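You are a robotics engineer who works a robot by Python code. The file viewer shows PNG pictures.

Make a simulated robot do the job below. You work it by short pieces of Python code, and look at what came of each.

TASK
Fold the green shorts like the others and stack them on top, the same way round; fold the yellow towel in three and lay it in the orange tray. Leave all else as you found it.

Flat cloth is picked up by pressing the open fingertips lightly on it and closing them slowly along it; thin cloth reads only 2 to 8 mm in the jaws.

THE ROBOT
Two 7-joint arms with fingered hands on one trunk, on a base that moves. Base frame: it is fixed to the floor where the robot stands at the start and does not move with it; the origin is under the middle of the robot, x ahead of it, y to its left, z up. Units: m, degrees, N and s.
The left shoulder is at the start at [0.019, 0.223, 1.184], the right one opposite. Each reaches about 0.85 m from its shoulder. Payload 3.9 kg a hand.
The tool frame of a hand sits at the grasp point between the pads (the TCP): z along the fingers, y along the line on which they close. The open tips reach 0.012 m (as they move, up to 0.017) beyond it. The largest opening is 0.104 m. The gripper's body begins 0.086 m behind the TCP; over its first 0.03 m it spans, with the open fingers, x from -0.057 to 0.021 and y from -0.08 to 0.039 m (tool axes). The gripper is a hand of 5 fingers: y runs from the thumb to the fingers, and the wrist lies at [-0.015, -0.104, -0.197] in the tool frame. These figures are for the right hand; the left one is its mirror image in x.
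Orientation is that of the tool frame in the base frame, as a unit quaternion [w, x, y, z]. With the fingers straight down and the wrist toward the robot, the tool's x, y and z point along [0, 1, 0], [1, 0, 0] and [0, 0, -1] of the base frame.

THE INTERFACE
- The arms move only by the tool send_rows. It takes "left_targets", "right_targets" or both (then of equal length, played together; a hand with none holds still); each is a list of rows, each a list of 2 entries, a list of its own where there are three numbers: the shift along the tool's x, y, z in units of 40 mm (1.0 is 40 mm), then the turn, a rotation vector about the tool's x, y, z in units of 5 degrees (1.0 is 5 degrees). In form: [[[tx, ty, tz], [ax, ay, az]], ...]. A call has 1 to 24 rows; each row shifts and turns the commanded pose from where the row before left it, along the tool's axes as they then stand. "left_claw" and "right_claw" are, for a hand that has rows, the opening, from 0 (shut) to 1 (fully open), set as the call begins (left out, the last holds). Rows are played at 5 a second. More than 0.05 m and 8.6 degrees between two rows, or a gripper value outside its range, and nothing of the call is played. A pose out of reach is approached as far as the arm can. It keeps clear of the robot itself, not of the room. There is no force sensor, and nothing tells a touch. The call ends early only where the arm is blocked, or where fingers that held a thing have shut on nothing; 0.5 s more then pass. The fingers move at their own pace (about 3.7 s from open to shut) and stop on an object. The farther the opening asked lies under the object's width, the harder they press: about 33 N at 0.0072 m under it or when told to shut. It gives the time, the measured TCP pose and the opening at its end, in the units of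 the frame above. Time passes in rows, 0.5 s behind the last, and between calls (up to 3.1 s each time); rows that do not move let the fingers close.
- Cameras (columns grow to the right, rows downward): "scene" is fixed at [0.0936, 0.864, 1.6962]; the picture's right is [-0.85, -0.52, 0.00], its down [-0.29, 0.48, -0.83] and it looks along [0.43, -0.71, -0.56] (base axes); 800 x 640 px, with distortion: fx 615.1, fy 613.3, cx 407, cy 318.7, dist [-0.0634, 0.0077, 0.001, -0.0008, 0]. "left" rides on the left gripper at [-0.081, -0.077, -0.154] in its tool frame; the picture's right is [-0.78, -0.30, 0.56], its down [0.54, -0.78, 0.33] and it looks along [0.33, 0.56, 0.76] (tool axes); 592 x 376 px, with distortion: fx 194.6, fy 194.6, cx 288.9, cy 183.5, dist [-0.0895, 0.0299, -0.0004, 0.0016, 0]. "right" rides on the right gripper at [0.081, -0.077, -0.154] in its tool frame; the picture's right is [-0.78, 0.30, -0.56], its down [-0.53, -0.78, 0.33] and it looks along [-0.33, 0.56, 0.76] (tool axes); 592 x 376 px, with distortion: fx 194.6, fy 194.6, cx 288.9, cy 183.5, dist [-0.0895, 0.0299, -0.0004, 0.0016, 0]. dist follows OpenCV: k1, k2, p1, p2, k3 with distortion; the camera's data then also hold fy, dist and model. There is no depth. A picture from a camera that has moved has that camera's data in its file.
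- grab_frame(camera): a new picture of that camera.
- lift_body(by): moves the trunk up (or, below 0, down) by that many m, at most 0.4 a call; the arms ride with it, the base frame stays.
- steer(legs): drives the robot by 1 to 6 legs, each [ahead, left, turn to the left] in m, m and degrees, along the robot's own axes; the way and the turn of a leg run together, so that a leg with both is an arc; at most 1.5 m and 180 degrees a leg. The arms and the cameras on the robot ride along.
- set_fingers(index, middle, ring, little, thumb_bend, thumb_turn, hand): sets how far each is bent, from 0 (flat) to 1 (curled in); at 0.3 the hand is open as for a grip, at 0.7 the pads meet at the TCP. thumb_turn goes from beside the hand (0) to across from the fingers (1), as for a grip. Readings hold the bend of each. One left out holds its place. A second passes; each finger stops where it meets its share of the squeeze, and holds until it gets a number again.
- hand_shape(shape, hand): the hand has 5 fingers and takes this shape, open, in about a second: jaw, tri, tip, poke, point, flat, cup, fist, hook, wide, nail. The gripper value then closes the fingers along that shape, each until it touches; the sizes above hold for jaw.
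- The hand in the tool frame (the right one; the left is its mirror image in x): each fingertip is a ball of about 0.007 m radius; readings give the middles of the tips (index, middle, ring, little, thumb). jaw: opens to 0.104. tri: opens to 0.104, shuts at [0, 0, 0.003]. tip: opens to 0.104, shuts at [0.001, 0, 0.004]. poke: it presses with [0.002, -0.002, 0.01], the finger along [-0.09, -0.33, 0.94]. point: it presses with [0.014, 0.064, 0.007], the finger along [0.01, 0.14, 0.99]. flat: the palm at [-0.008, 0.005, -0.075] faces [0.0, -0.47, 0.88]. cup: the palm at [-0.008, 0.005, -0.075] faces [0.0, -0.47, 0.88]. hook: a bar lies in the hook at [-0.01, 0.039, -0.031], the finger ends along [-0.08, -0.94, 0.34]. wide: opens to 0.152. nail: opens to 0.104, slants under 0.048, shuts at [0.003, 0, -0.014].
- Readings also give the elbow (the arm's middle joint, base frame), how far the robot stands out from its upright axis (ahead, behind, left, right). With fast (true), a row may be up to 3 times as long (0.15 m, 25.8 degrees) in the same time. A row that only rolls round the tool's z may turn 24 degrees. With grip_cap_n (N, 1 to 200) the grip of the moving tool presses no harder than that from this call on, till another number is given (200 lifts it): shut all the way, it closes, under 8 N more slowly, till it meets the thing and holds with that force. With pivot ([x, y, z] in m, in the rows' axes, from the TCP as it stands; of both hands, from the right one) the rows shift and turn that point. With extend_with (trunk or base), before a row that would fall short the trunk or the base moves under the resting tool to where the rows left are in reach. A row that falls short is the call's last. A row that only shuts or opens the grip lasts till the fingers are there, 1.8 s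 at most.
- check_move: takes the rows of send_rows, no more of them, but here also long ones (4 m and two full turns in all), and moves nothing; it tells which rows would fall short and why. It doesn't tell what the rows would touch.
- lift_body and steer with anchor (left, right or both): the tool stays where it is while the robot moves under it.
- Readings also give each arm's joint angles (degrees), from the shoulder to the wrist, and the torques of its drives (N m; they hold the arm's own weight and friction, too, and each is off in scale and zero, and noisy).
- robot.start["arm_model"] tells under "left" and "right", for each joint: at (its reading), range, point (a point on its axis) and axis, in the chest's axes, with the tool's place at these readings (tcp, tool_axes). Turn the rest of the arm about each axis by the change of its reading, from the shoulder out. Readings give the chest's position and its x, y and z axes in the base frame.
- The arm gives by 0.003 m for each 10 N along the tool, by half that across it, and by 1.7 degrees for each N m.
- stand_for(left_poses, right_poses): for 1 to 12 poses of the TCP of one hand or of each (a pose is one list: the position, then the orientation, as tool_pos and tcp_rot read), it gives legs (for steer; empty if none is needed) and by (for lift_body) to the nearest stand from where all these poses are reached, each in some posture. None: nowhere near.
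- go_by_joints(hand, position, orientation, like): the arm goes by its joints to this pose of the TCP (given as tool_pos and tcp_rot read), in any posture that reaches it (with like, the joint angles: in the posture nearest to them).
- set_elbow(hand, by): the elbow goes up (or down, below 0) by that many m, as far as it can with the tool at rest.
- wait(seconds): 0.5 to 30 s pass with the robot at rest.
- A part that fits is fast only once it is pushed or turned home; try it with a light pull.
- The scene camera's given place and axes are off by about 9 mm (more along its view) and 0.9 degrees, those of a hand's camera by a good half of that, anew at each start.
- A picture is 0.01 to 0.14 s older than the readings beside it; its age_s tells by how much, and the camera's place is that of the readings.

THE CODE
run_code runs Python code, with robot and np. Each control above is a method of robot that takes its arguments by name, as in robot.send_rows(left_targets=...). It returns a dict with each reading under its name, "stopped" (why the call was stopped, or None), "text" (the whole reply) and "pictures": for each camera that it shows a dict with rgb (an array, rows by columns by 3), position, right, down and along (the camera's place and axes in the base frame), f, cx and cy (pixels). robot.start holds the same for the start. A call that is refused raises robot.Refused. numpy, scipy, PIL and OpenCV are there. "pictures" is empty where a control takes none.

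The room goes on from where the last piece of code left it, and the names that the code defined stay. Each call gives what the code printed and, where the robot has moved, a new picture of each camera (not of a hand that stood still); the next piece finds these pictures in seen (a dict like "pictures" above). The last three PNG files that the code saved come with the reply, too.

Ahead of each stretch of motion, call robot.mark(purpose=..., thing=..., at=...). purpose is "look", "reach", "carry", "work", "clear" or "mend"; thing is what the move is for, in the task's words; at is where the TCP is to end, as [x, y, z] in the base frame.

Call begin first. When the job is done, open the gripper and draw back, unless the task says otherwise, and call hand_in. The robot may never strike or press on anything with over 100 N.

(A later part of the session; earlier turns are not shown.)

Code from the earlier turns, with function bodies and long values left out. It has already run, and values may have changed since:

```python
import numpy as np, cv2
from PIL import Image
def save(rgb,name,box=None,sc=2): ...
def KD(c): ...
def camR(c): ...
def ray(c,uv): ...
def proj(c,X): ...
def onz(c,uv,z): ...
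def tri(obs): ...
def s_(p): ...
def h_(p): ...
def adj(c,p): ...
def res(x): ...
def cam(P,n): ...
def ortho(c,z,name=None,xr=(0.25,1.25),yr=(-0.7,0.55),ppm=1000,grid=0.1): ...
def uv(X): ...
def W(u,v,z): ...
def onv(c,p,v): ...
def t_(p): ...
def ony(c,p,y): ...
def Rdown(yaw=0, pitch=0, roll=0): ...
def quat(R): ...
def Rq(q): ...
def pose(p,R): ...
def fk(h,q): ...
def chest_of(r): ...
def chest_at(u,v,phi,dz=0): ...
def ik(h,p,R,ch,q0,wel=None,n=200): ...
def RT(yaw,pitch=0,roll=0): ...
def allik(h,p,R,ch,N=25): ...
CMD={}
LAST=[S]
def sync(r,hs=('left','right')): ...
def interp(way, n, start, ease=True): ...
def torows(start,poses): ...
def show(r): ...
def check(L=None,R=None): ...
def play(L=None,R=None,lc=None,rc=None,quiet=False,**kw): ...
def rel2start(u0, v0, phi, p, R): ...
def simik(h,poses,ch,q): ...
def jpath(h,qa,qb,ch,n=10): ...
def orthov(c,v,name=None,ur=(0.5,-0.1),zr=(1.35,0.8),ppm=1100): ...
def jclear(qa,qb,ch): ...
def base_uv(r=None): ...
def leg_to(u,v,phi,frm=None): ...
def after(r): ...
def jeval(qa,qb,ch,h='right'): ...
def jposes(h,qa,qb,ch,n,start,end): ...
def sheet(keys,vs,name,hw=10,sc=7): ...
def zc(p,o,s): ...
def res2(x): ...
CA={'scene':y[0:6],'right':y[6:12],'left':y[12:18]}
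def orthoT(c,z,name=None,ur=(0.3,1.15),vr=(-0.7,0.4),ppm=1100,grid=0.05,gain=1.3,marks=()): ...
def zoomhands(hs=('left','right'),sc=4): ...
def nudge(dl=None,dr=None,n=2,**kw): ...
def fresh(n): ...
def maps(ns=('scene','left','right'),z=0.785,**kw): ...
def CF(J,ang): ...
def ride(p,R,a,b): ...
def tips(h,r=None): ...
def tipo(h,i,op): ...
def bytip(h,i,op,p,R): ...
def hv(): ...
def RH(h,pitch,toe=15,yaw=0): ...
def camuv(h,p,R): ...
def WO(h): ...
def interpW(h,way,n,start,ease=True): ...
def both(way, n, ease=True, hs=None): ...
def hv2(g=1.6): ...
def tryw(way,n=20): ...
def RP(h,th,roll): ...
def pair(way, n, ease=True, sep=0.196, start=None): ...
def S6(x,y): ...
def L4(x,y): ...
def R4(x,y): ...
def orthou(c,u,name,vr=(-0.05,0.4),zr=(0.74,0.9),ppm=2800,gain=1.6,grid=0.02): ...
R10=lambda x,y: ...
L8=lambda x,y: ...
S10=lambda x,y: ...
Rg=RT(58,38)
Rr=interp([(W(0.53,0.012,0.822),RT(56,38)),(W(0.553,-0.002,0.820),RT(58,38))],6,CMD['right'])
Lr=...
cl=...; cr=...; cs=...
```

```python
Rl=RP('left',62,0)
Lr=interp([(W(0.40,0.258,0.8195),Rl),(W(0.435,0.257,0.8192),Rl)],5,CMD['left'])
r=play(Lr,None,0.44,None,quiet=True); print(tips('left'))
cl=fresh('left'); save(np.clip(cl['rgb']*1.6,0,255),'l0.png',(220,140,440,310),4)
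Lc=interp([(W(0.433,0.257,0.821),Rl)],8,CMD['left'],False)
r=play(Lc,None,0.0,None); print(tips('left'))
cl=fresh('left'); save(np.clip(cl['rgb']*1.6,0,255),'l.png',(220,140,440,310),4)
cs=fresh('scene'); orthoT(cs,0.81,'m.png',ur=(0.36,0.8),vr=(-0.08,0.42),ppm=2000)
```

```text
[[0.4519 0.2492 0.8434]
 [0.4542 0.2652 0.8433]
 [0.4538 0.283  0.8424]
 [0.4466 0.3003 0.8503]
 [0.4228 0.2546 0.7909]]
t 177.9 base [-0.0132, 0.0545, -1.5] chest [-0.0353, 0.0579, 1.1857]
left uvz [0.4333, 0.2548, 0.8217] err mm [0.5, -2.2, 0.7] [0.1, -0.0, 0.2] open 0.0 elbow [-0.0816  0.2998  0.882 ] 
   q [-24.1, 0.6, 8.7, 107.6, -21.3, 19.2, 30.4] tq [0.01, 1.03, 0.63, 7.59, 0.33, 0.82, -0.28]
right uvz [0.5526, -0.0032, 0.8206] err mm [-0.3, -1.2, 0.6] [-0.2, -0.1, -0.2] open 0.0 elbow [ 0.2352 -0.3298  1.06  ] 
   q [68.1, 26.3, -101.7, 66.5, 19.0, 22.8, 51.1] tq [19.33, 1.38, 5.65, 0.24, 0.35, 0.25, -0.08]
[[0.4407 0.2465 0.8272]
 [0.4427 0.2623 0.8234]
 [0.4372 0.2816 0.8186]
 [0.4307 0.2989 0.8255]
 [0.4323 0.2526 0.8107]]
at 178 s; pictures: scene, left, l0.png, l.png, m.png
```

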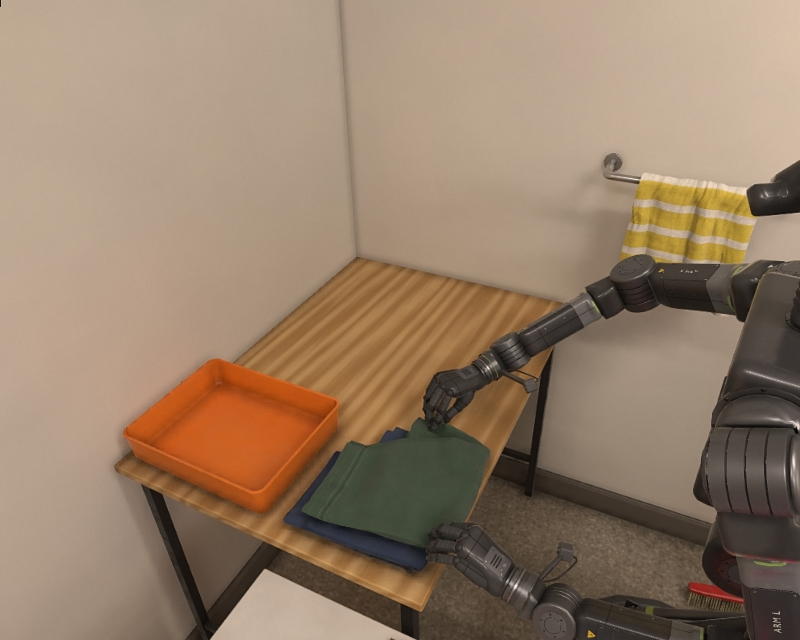

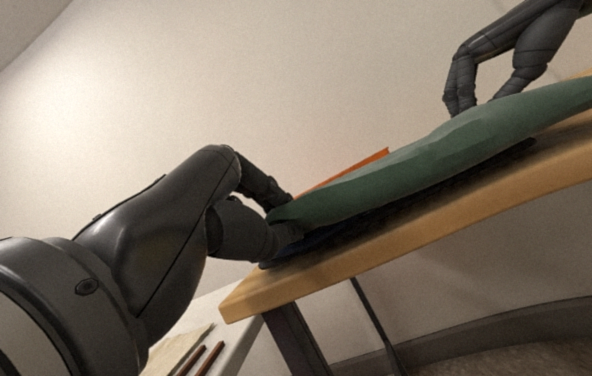

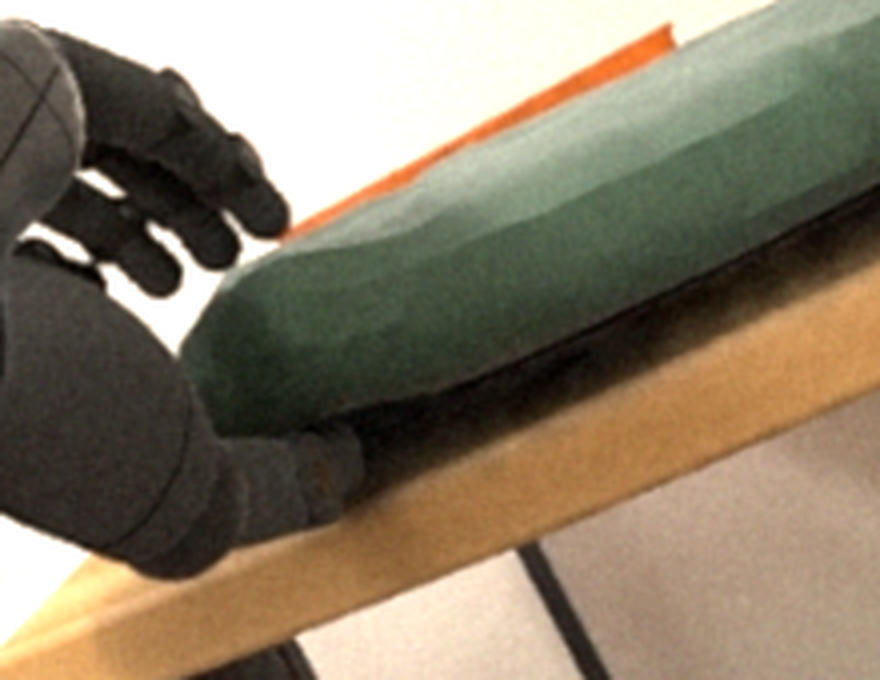

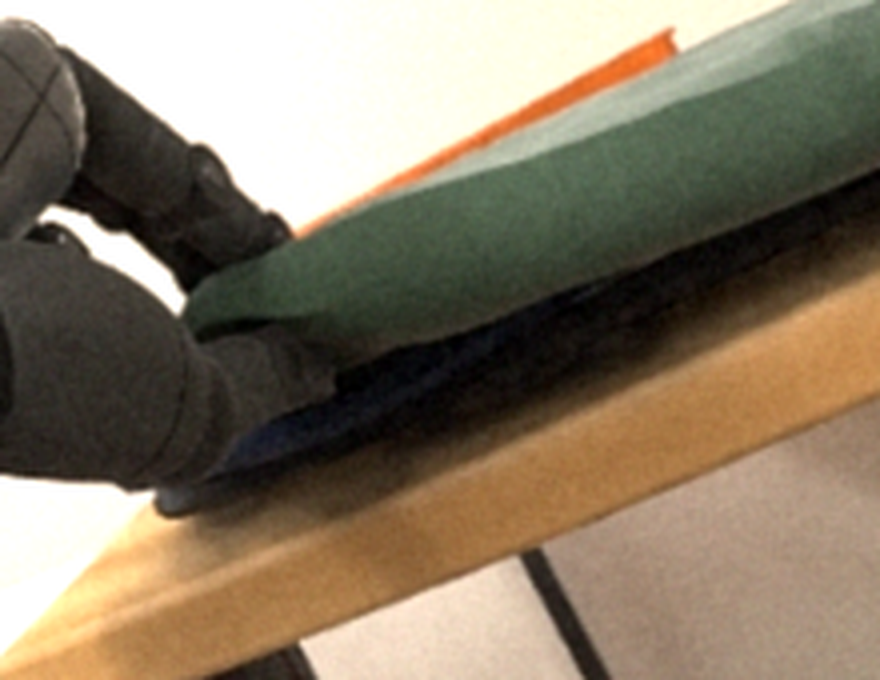

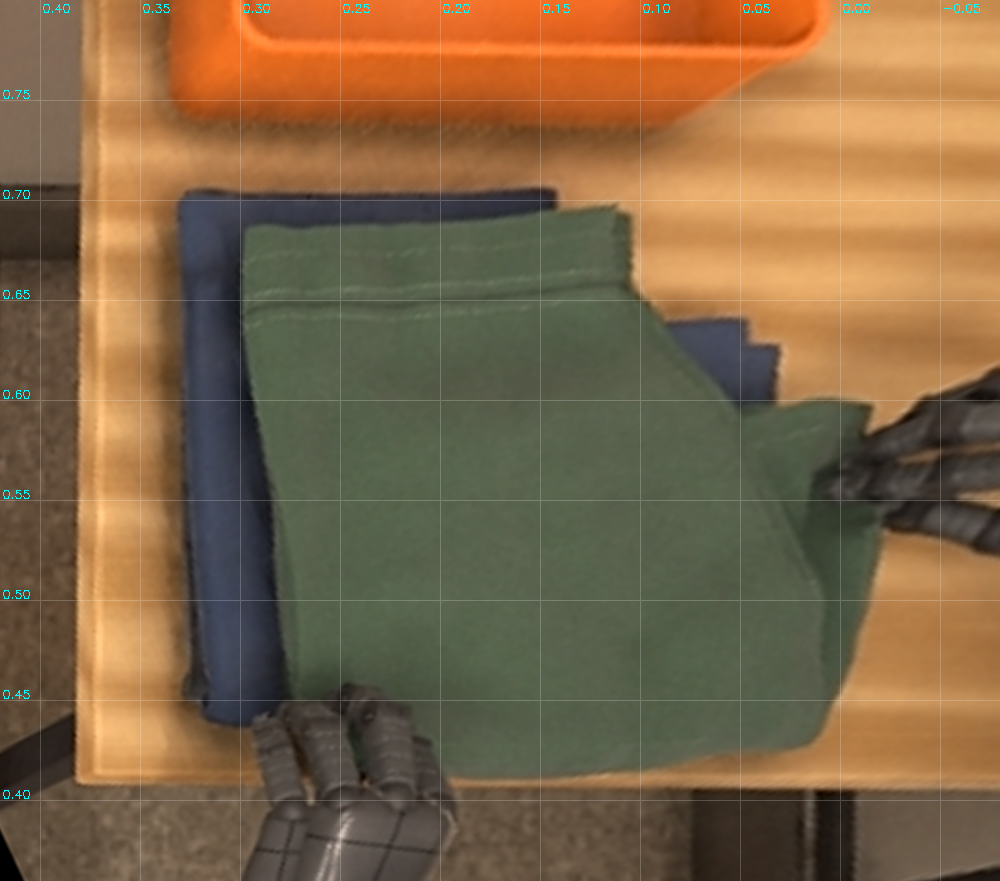

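```python
Lr=interp([(CMD['left'][0]+W(0.006,0.012,0.004),Rl),(CMD['left'][0]+W(0.029,0.046,0.003),Rl)],7,CMD['left'])
Rr=interp([(CMD['right'][0]+W(0.004,0.009,0.004),CMD['right'][1]),(CMD['right'][0]+W(0.017,0.034,0.003),CMD['right'][1])],7,CMD['right'])
r=play(Lr,Rr)
cs,cl,cr=fresh('scene'),fresh('left'),fresh('right')
orthoT(cs,0.815,'m.png',ur=(0.36,0.8),vr=(-0.08,0.42),ppm=2000)
save(np.clip(cr['rgb']*1.5,0,255),'r.png',(80,40,380,330),3.5)
save(np.clip(cl['rgb']*1.5,0,255),'l.png',(220,60,592,330),3)
```

```text
t 179.8 base [-0.0132, 0.0545, -1.5] chest [-0.0352, 0.0577, 1.1858]
left uvz [0.4623, 0.3007, 0.8249] err mm [0.5, -2.3, 0.9] [-0.0, 0.0, -0.0] open 0.0 elbow [-0.054  0.34   0.878] 
   q [-20.2, 8.1, 11.2, 103.7, -18.2, 18.4, 34.8] tq [1.62, 4.33, 3.21, 7.07, 0.56, 0.41, -0.39]
right uvz [0.5696, 0.0299, 0.8238] err mm [-0.1, -2.2, 0.8] [-0.2, -0.1, -0.2] open 0.0 elbow [ 0.2517 -0.2994  1.058 ] 
   q [68.7, 20.4, -101.9, 61.5, 19.1, 21.9, 52.7] tq [19.67, -0.39, 5.68, 0.81, 0.38, 0.3, -0.12]
at 180 s; pictures: scene, right, left, m.png, r.png, l.png
```

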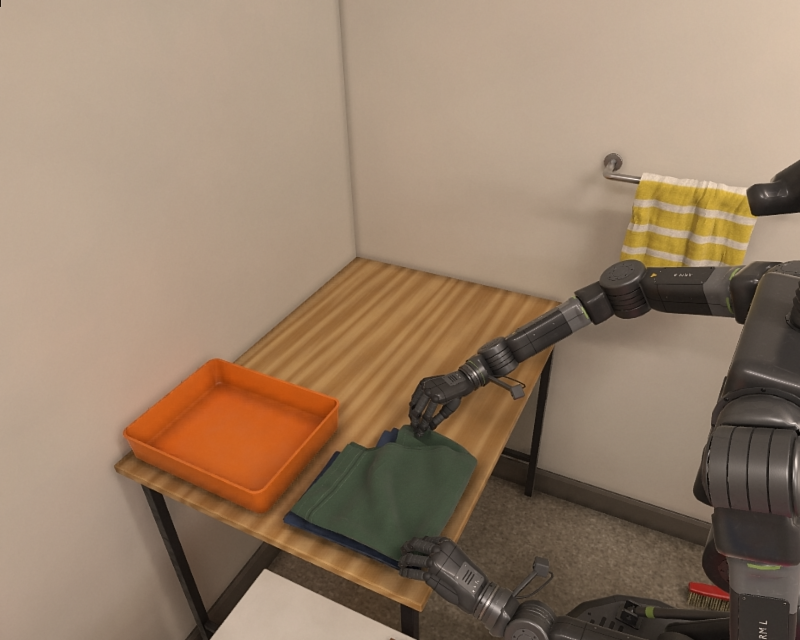

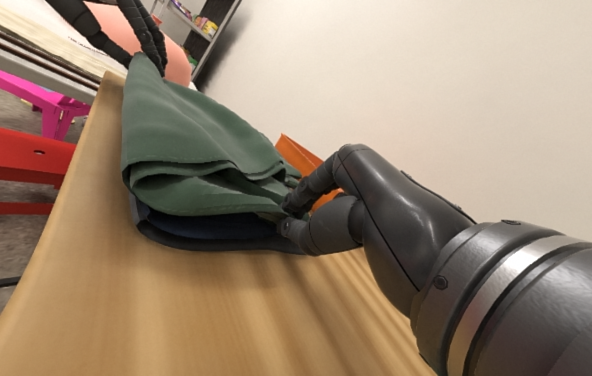

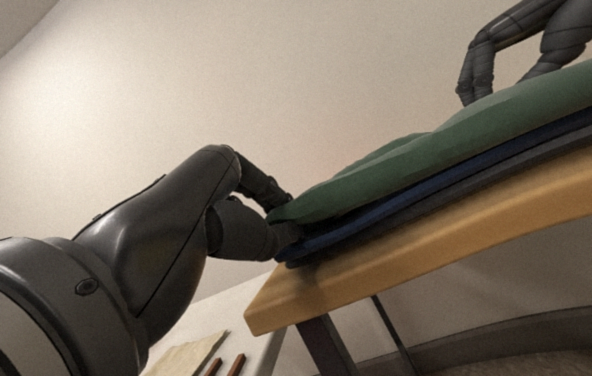

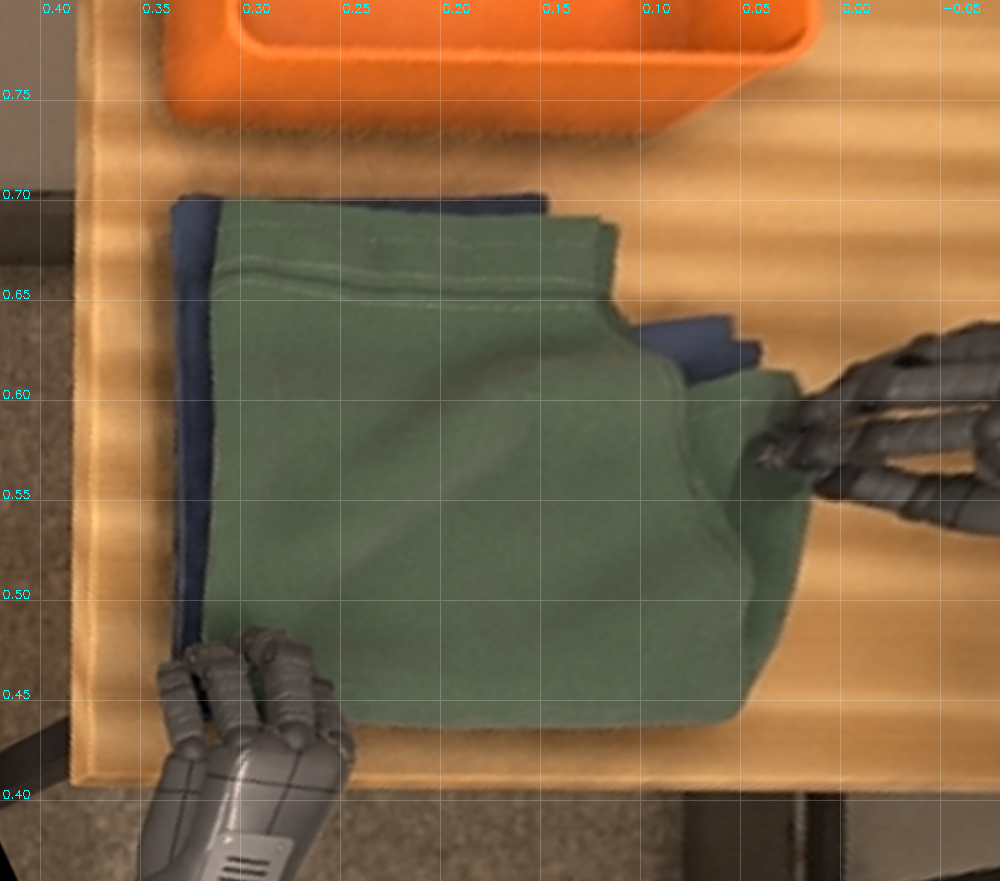

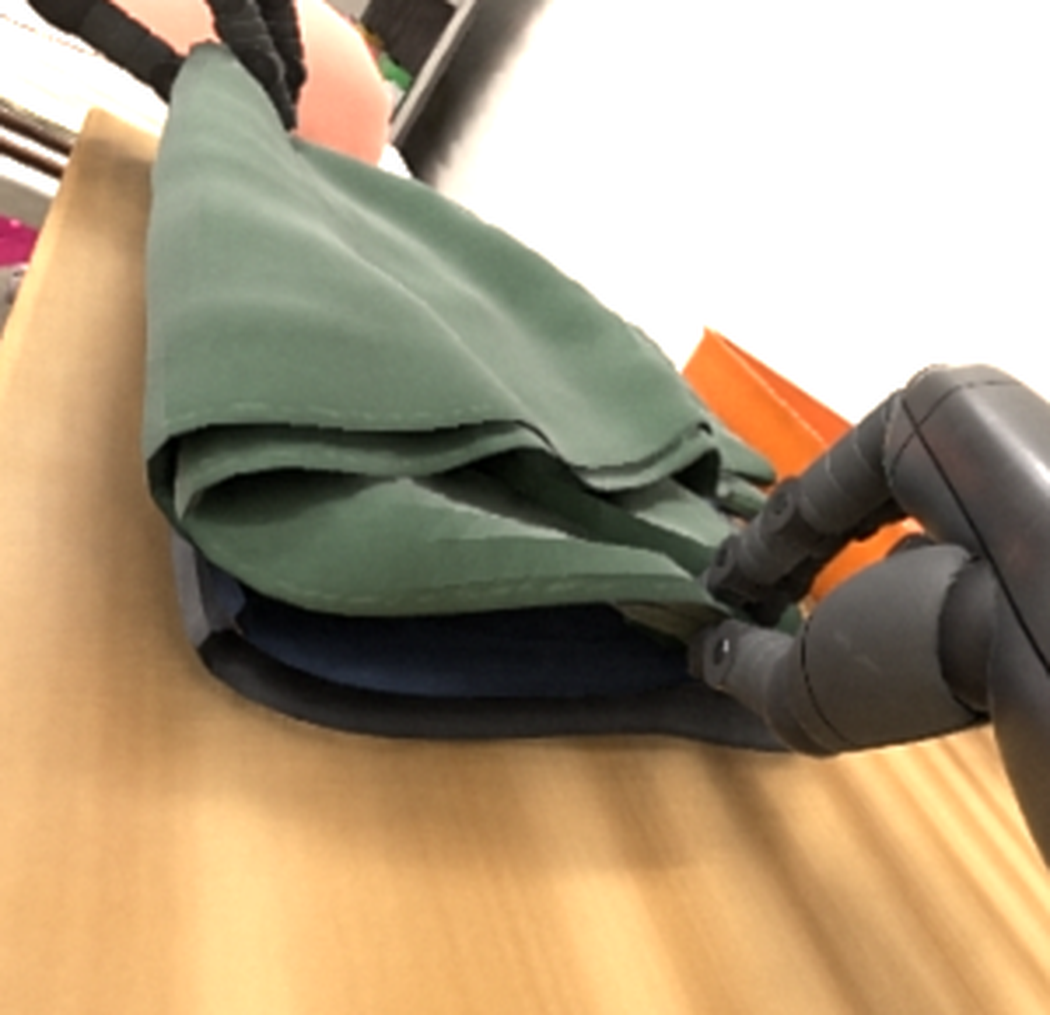

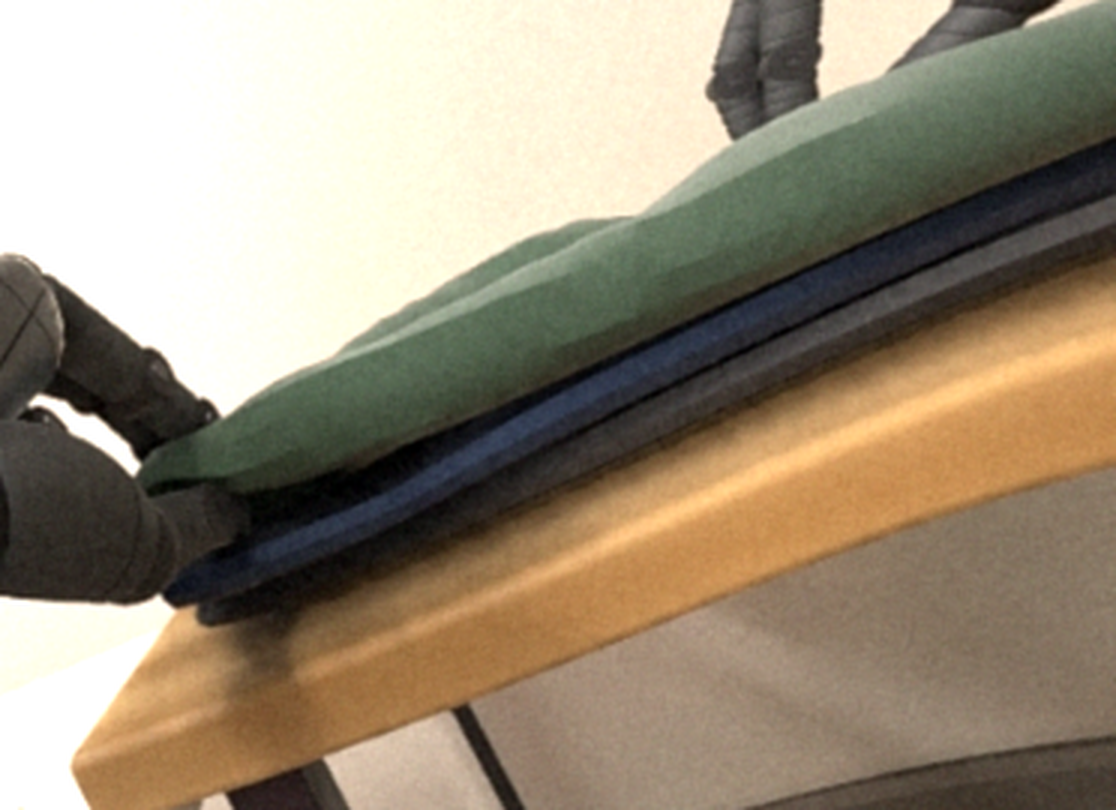

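```python
Rr_=CMD['right'][1]
La=interp([(CMD['left'][0]+W(0.005,0.001,0.008),Rl)],4,CMD['left'],False)
Ra=interp([(CMD['right'][0]+W(0.004,-0.002,0.003),Rr_)],4,CMD['right'],False)
Lb=interp([(La[-1][0]+W(-0.026,0.026,0.002),Rl),(La[-1][0]+W(-0.036,0.034,0.035),RP('left',56,0)),(W(0.47,0.33,0.95),RP('left',44,0))],13,La[-1])
Rb=interp([(Ra[-1][0]+W(0.0,-0.036,0.004),Rr_),(Ra[-1][0]+W(-0.005,-0.05,0.035),RT(50,38)),(W(0.54,-0.04,0.95),RT(22,34))],13,Ra[-1])
simik('right',Ra+Rb,chest_of(LAST[0]),LAST[0]['right_joint angles'])
if check(La+Lb,Ra+Rb):
    robot.mark(purpose='clear',thing='green shorts',at=[float(x) for x in (Lb[-1][0]+Rb[-1][0])/2])
    r=play(La+Lb,Ra+Rb,0.28,0.28)
    cs,cl,cr=fresh('scene'),fresh('left'),fresh('right')
    save(np.clip(cr['rgb']*1.5,0,255),'r.png',(0,60,330,376),3.5)
    orthoT(cl,0.82,'m0.png',ur=(0.36,0.8),vr=(-0.08,0.42),ppm=2000)
    orthoT(cs,0.815,'m.png',ur=(0.36,0.8),vr=(-0.08,0.42),ppm=2000)
```

```text
right 0 [  69.   20. -102.   60.   19.   23.   53.] 0.0 0.0 elbow [ 0.2524 -0.2952  1.0587] wrist [ 0.4757 -0.1493  0.9149]
right 3 [  69.   20. -103.   60.   19.   23.   54.] 0.0 0.0 elbow [ 0.2538 -0.2944  1.0608] wrist [ 0.4787 -0.1508  0.9172]
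right 6 [  70.   25. -102.   64.   19.   23.   54.] 0.0 0.0 elbow [ 0.2424 -0.3237  1.0709] wrist [ 0.472  -0.1868  0.9281]
right 9 [ 66.  34. -90.  83.  20.   2.  50.] 0.0 0.0 elbow [ 0.2105 -0.3628  1.0642] wrist [ 0.4314 -0.1777  0.9704]
right 12 [ 60.  37. -77.  97.  14. -21.  53.] 0.0 0.0 elbow [ 0.1872 -0.3746  1.0439] wrist [ 0.3935 -0.1548  1.0132]
right 15 [ 58.  37. -72. 106.  10. -38.  58.] 0.0 0.0 elbow [ 0.1842 -0.3737  1.0384] wrist [ 0.3683 -0.1332  1.0471]
right 16 [ 58.  36. -71. 107.   9. -42.  59.] 0.0 0.0 elbow [ 0.1853 -0.3725  1.0381] wrist [ 0.363  -0.1277  1.0552]
every row is in reach
t 185.0 base [-0.0132, 0.0545, -1.5] chest [-0.0351, 0.0586, 1.1855]
left uvz [0.47, 0.3283, 0.9514] err mm [0.2, -1.7, 1.4] [-0.0, -0.2, 0.0] open 0.029 elbow [-0.0041  0.5095  0.958 ] 
   q [-21.7, 42.5, 10.4, 131.9, 0.2, -30.7, 50.5] tq [2.56, 7.83, 4.43, 6.07, -0.24, 0.7, -0.31]
right uvz [0.5398, -0.0415, 0.9497] err mm [-0.0, -1.5, -0.3] [-0.1, -0.1, 0.0] open 0.032 elbow [ 0.1814 -0.3711  1.026 ] 
   q [55.3, 35.7, -68.0, 107.6, 10.0, -42.8, 55.6] tq [16.31, 1.45, 5.74, 3.39, -0.52, 0.63, 0.07]
at 185 s; pictures: scene, right, left, r.png, m0.png, m.png
```

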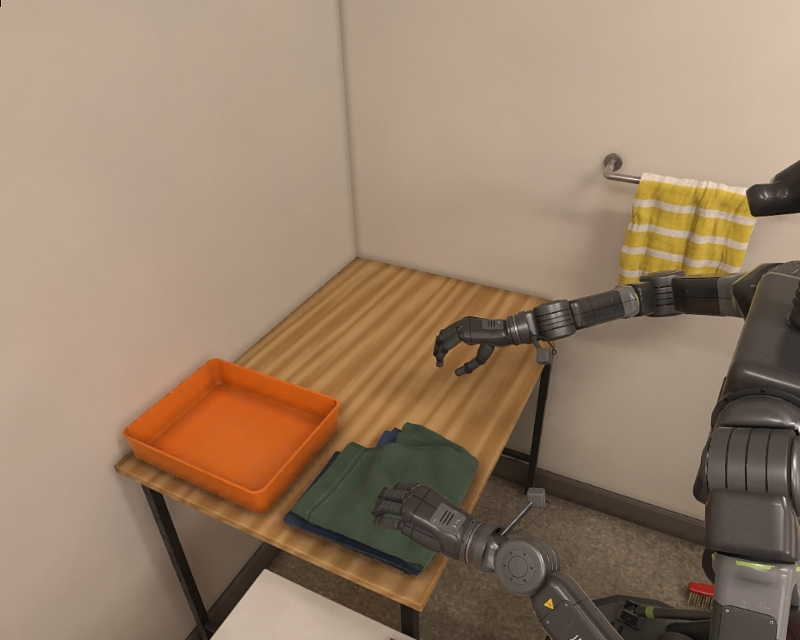

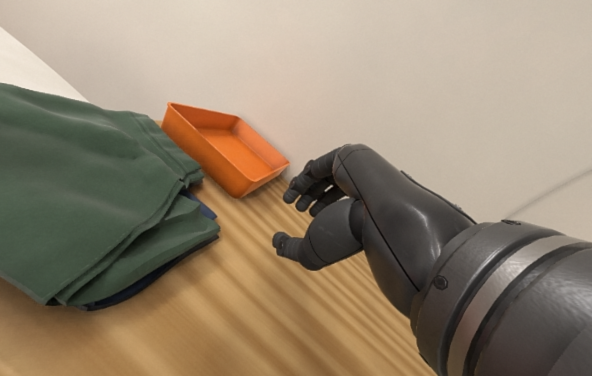

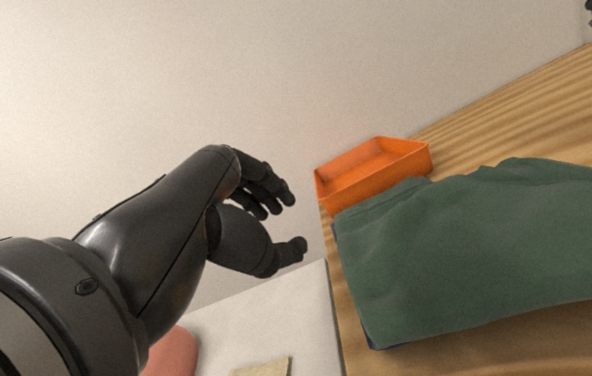

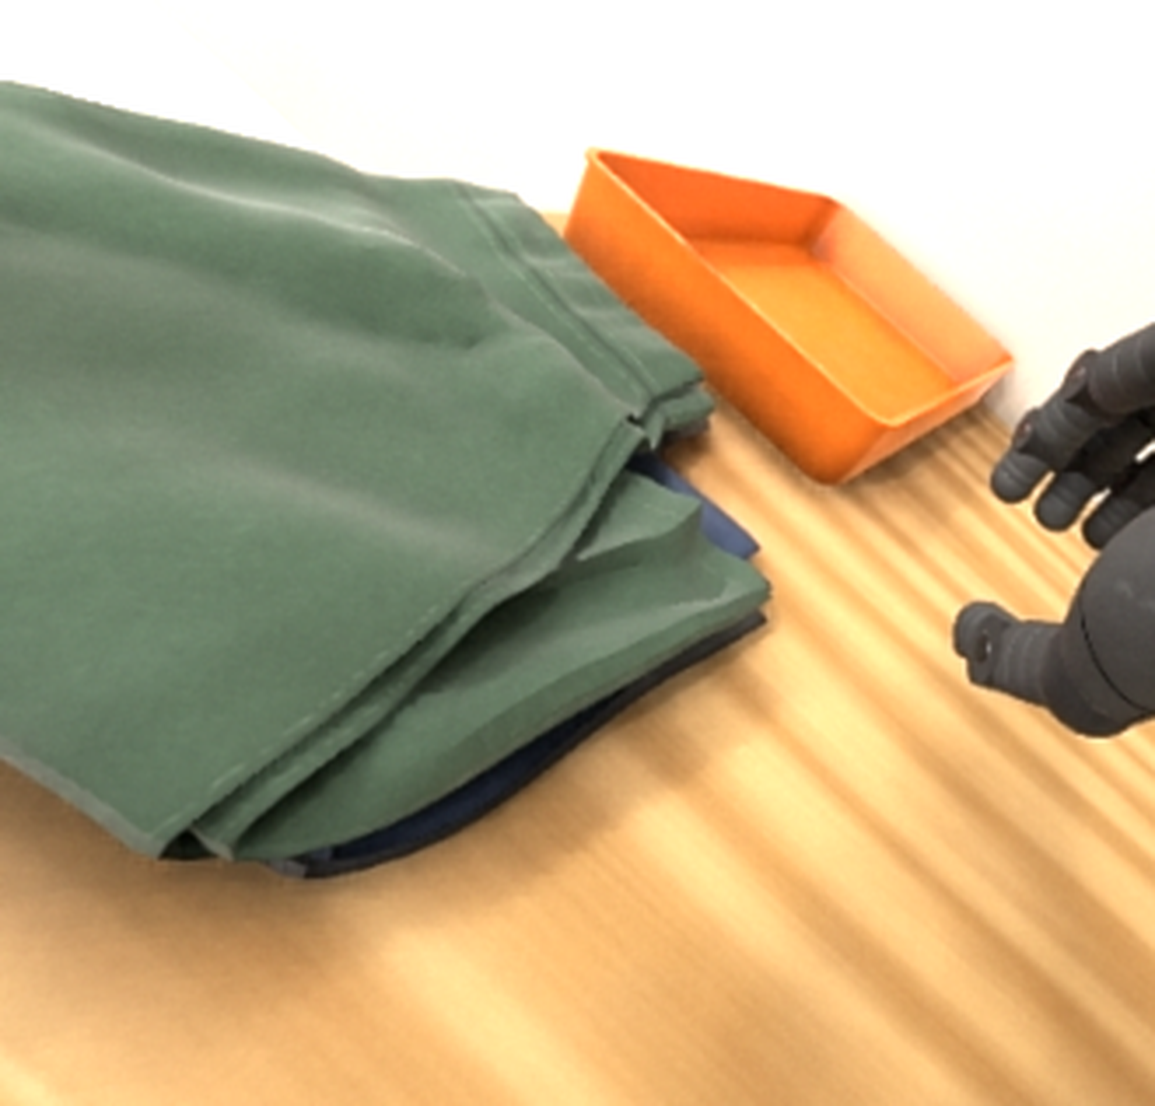

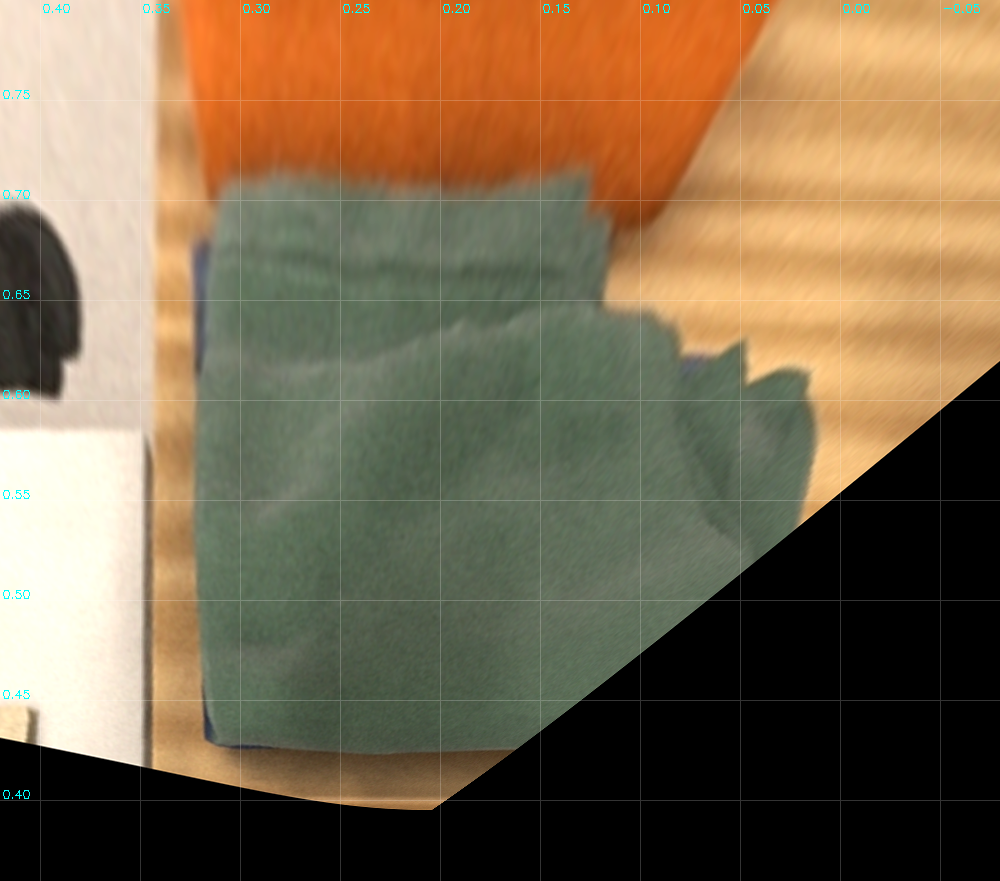

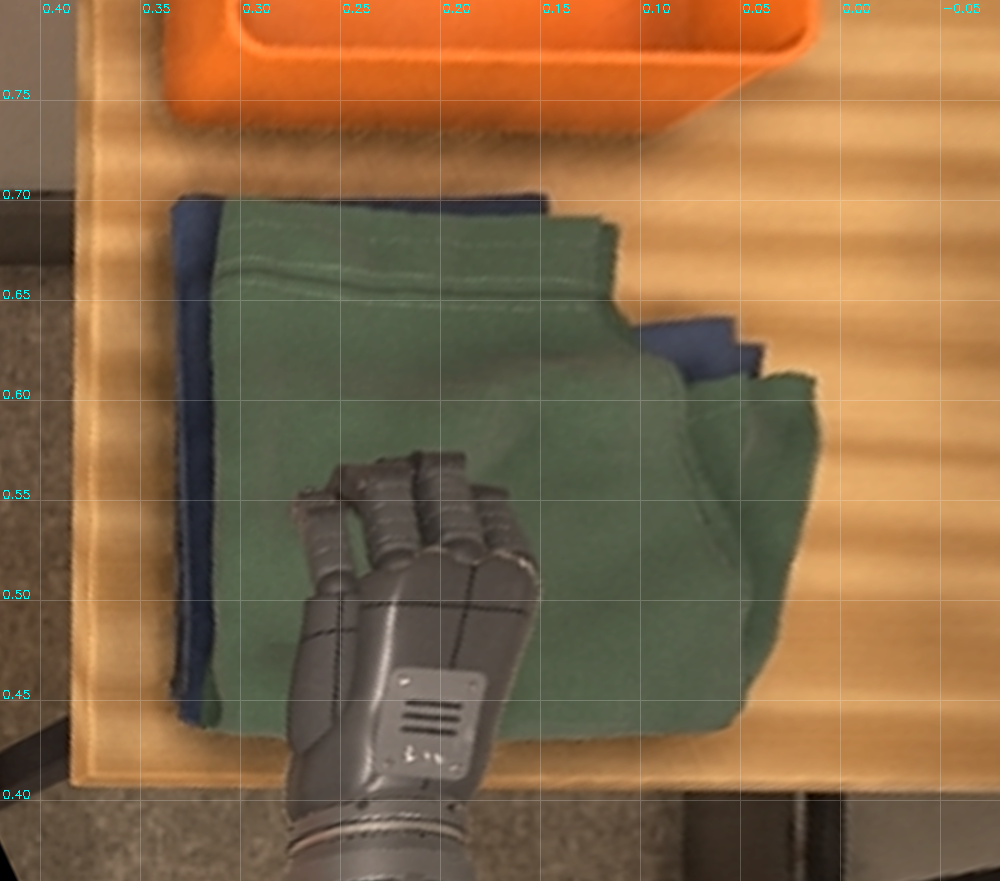

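```python
def MO(x,y,z): return W(0.8-y/2000,0.42-x/2000,z)
pr=(632/3.5,60+418/3.5)
ps=proj(cs,MO(672,362,0.815)[None])[0]; pl=proj(cl,MO(660,315,0.82)[None])[0]
X,e=tri([(cr,pr),(cs,ps),(cl,pl)]); print('ripple',uv(X),e)
pr=(705/3.5,60+375/3.5); ps=proj(cs,MO(600,216,0.815)[None])[0]; pl=proj(cl,MO(588,168,0.82)[None])[0]
X,e=tri([(cr,pr),(cs,ps),(cl,pl)]); print('waist right',uv(X),e)
pr=(515/3.5,60+193/3.5); ps=proj(cs,MO(222,199,0.815)[None])[0]; pl=proj(cl,MO(222,180,0.82)[None])[0]
X,e=tri([(cr,pr),(cs,ps),(cl,pl)]); print('waist left',uv(X),e)
pr=(700/3.5,60+508/3.5); pl=proj(cl,MO(745,340,0.82)[None])[0]
X,e=tri([(cr,pr),(cl,pl)]); print('hem flute',uv(X),e)
save(np.clip(cl['rgb']*1.6,0,255),'l.png',(310,120,592,360),4.5)
orthoT(cr,0.825,'m.png',ur=(0.36,0.8),vr=(-0.08,0.42),ppm=2000,gain=1.6)
```

```text
ripple [0.6051 0.1098 0.8429] [0.0002, 0.0011, 0.0012]
waist right [0.6854 0.1339 0.8326] [0.0026, 0.003, 0.0034]
waist left [0.7021 0.3088 0.8212] [0.003, 0.0051, 0.0024]
hem flute [0.6077 0.0625 0.8323] [0.0011, 0.0011]
at 185 s; pictures: l.png, m.png
```

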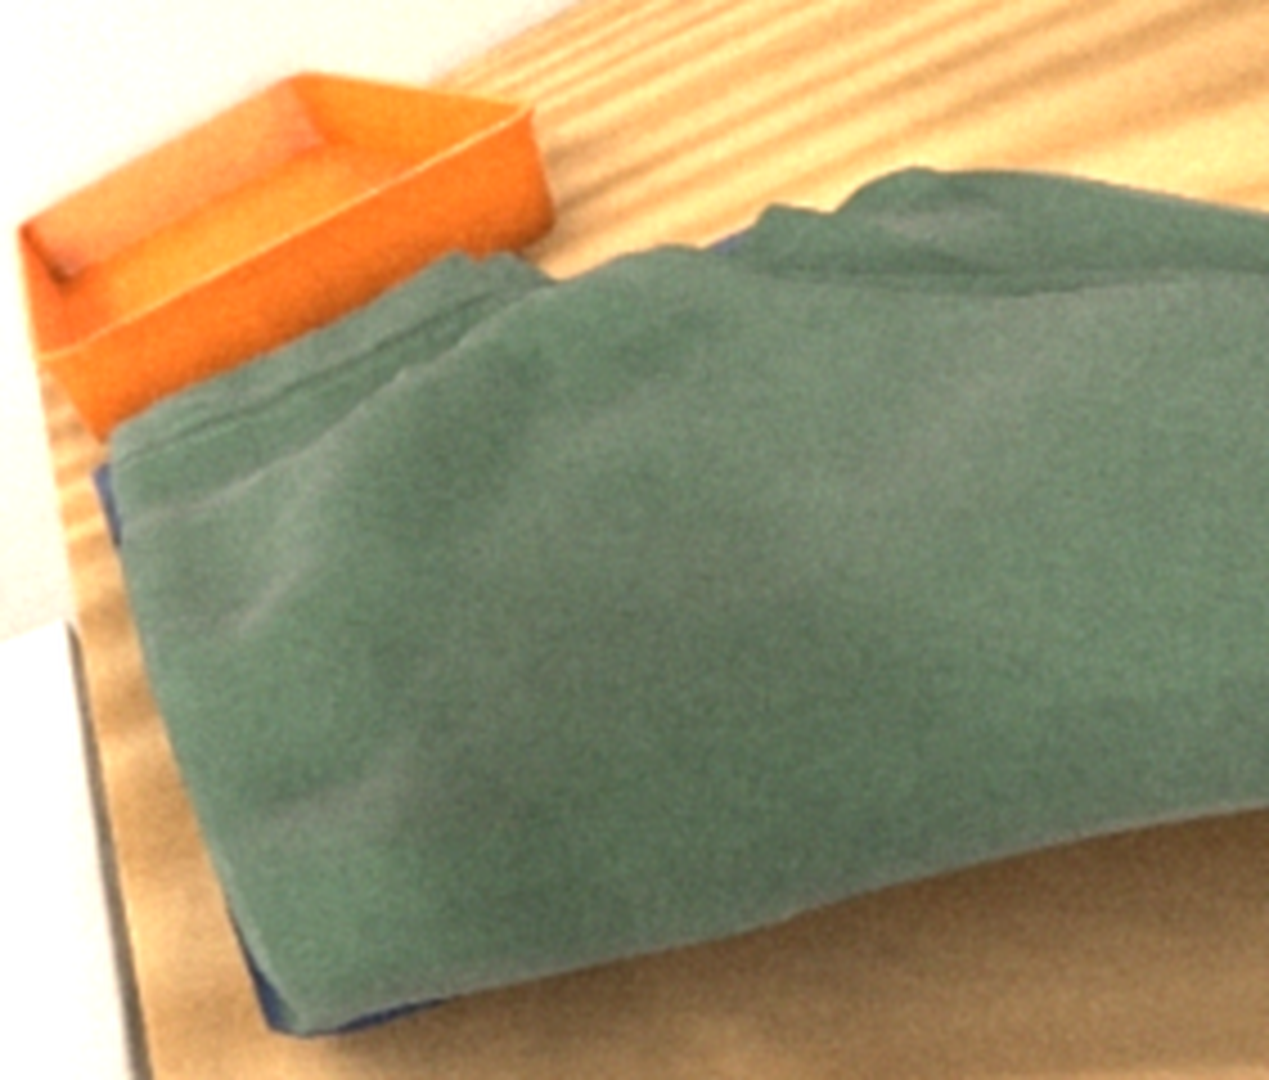

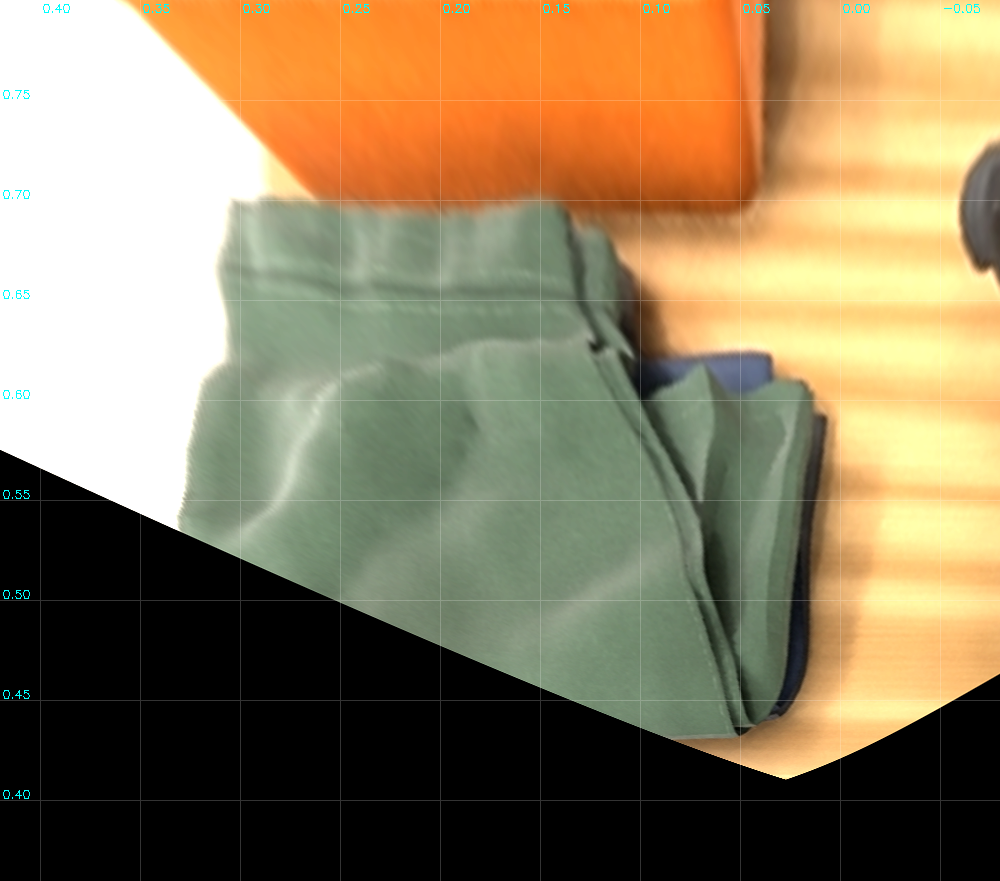

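```python
cs=fresh('scene')
a=orthoT(cs,0.845,None,ur=(0.70,1.14),vr=(-0.0,0.38),ppm=1700,grid=0.02,gain=1.1); b=orthoT(cs,0.785,None,ur=(0.70,1.14),vr=(-0.0,0.38),ppm=1700,grid=0.02,gain=1.1)
Image.fromarray(np.hstack([a,b])).save('m.png')
c0=adj(robot.start['pictures']['scene'],CA['scene'])
save(c0['rgb'],'t0.png',(585,135,785,335),6)
orthov(c0,-0.515,'t.png')
```

```text
at 185 s; pictures: m.png, t0.png, t.png
```

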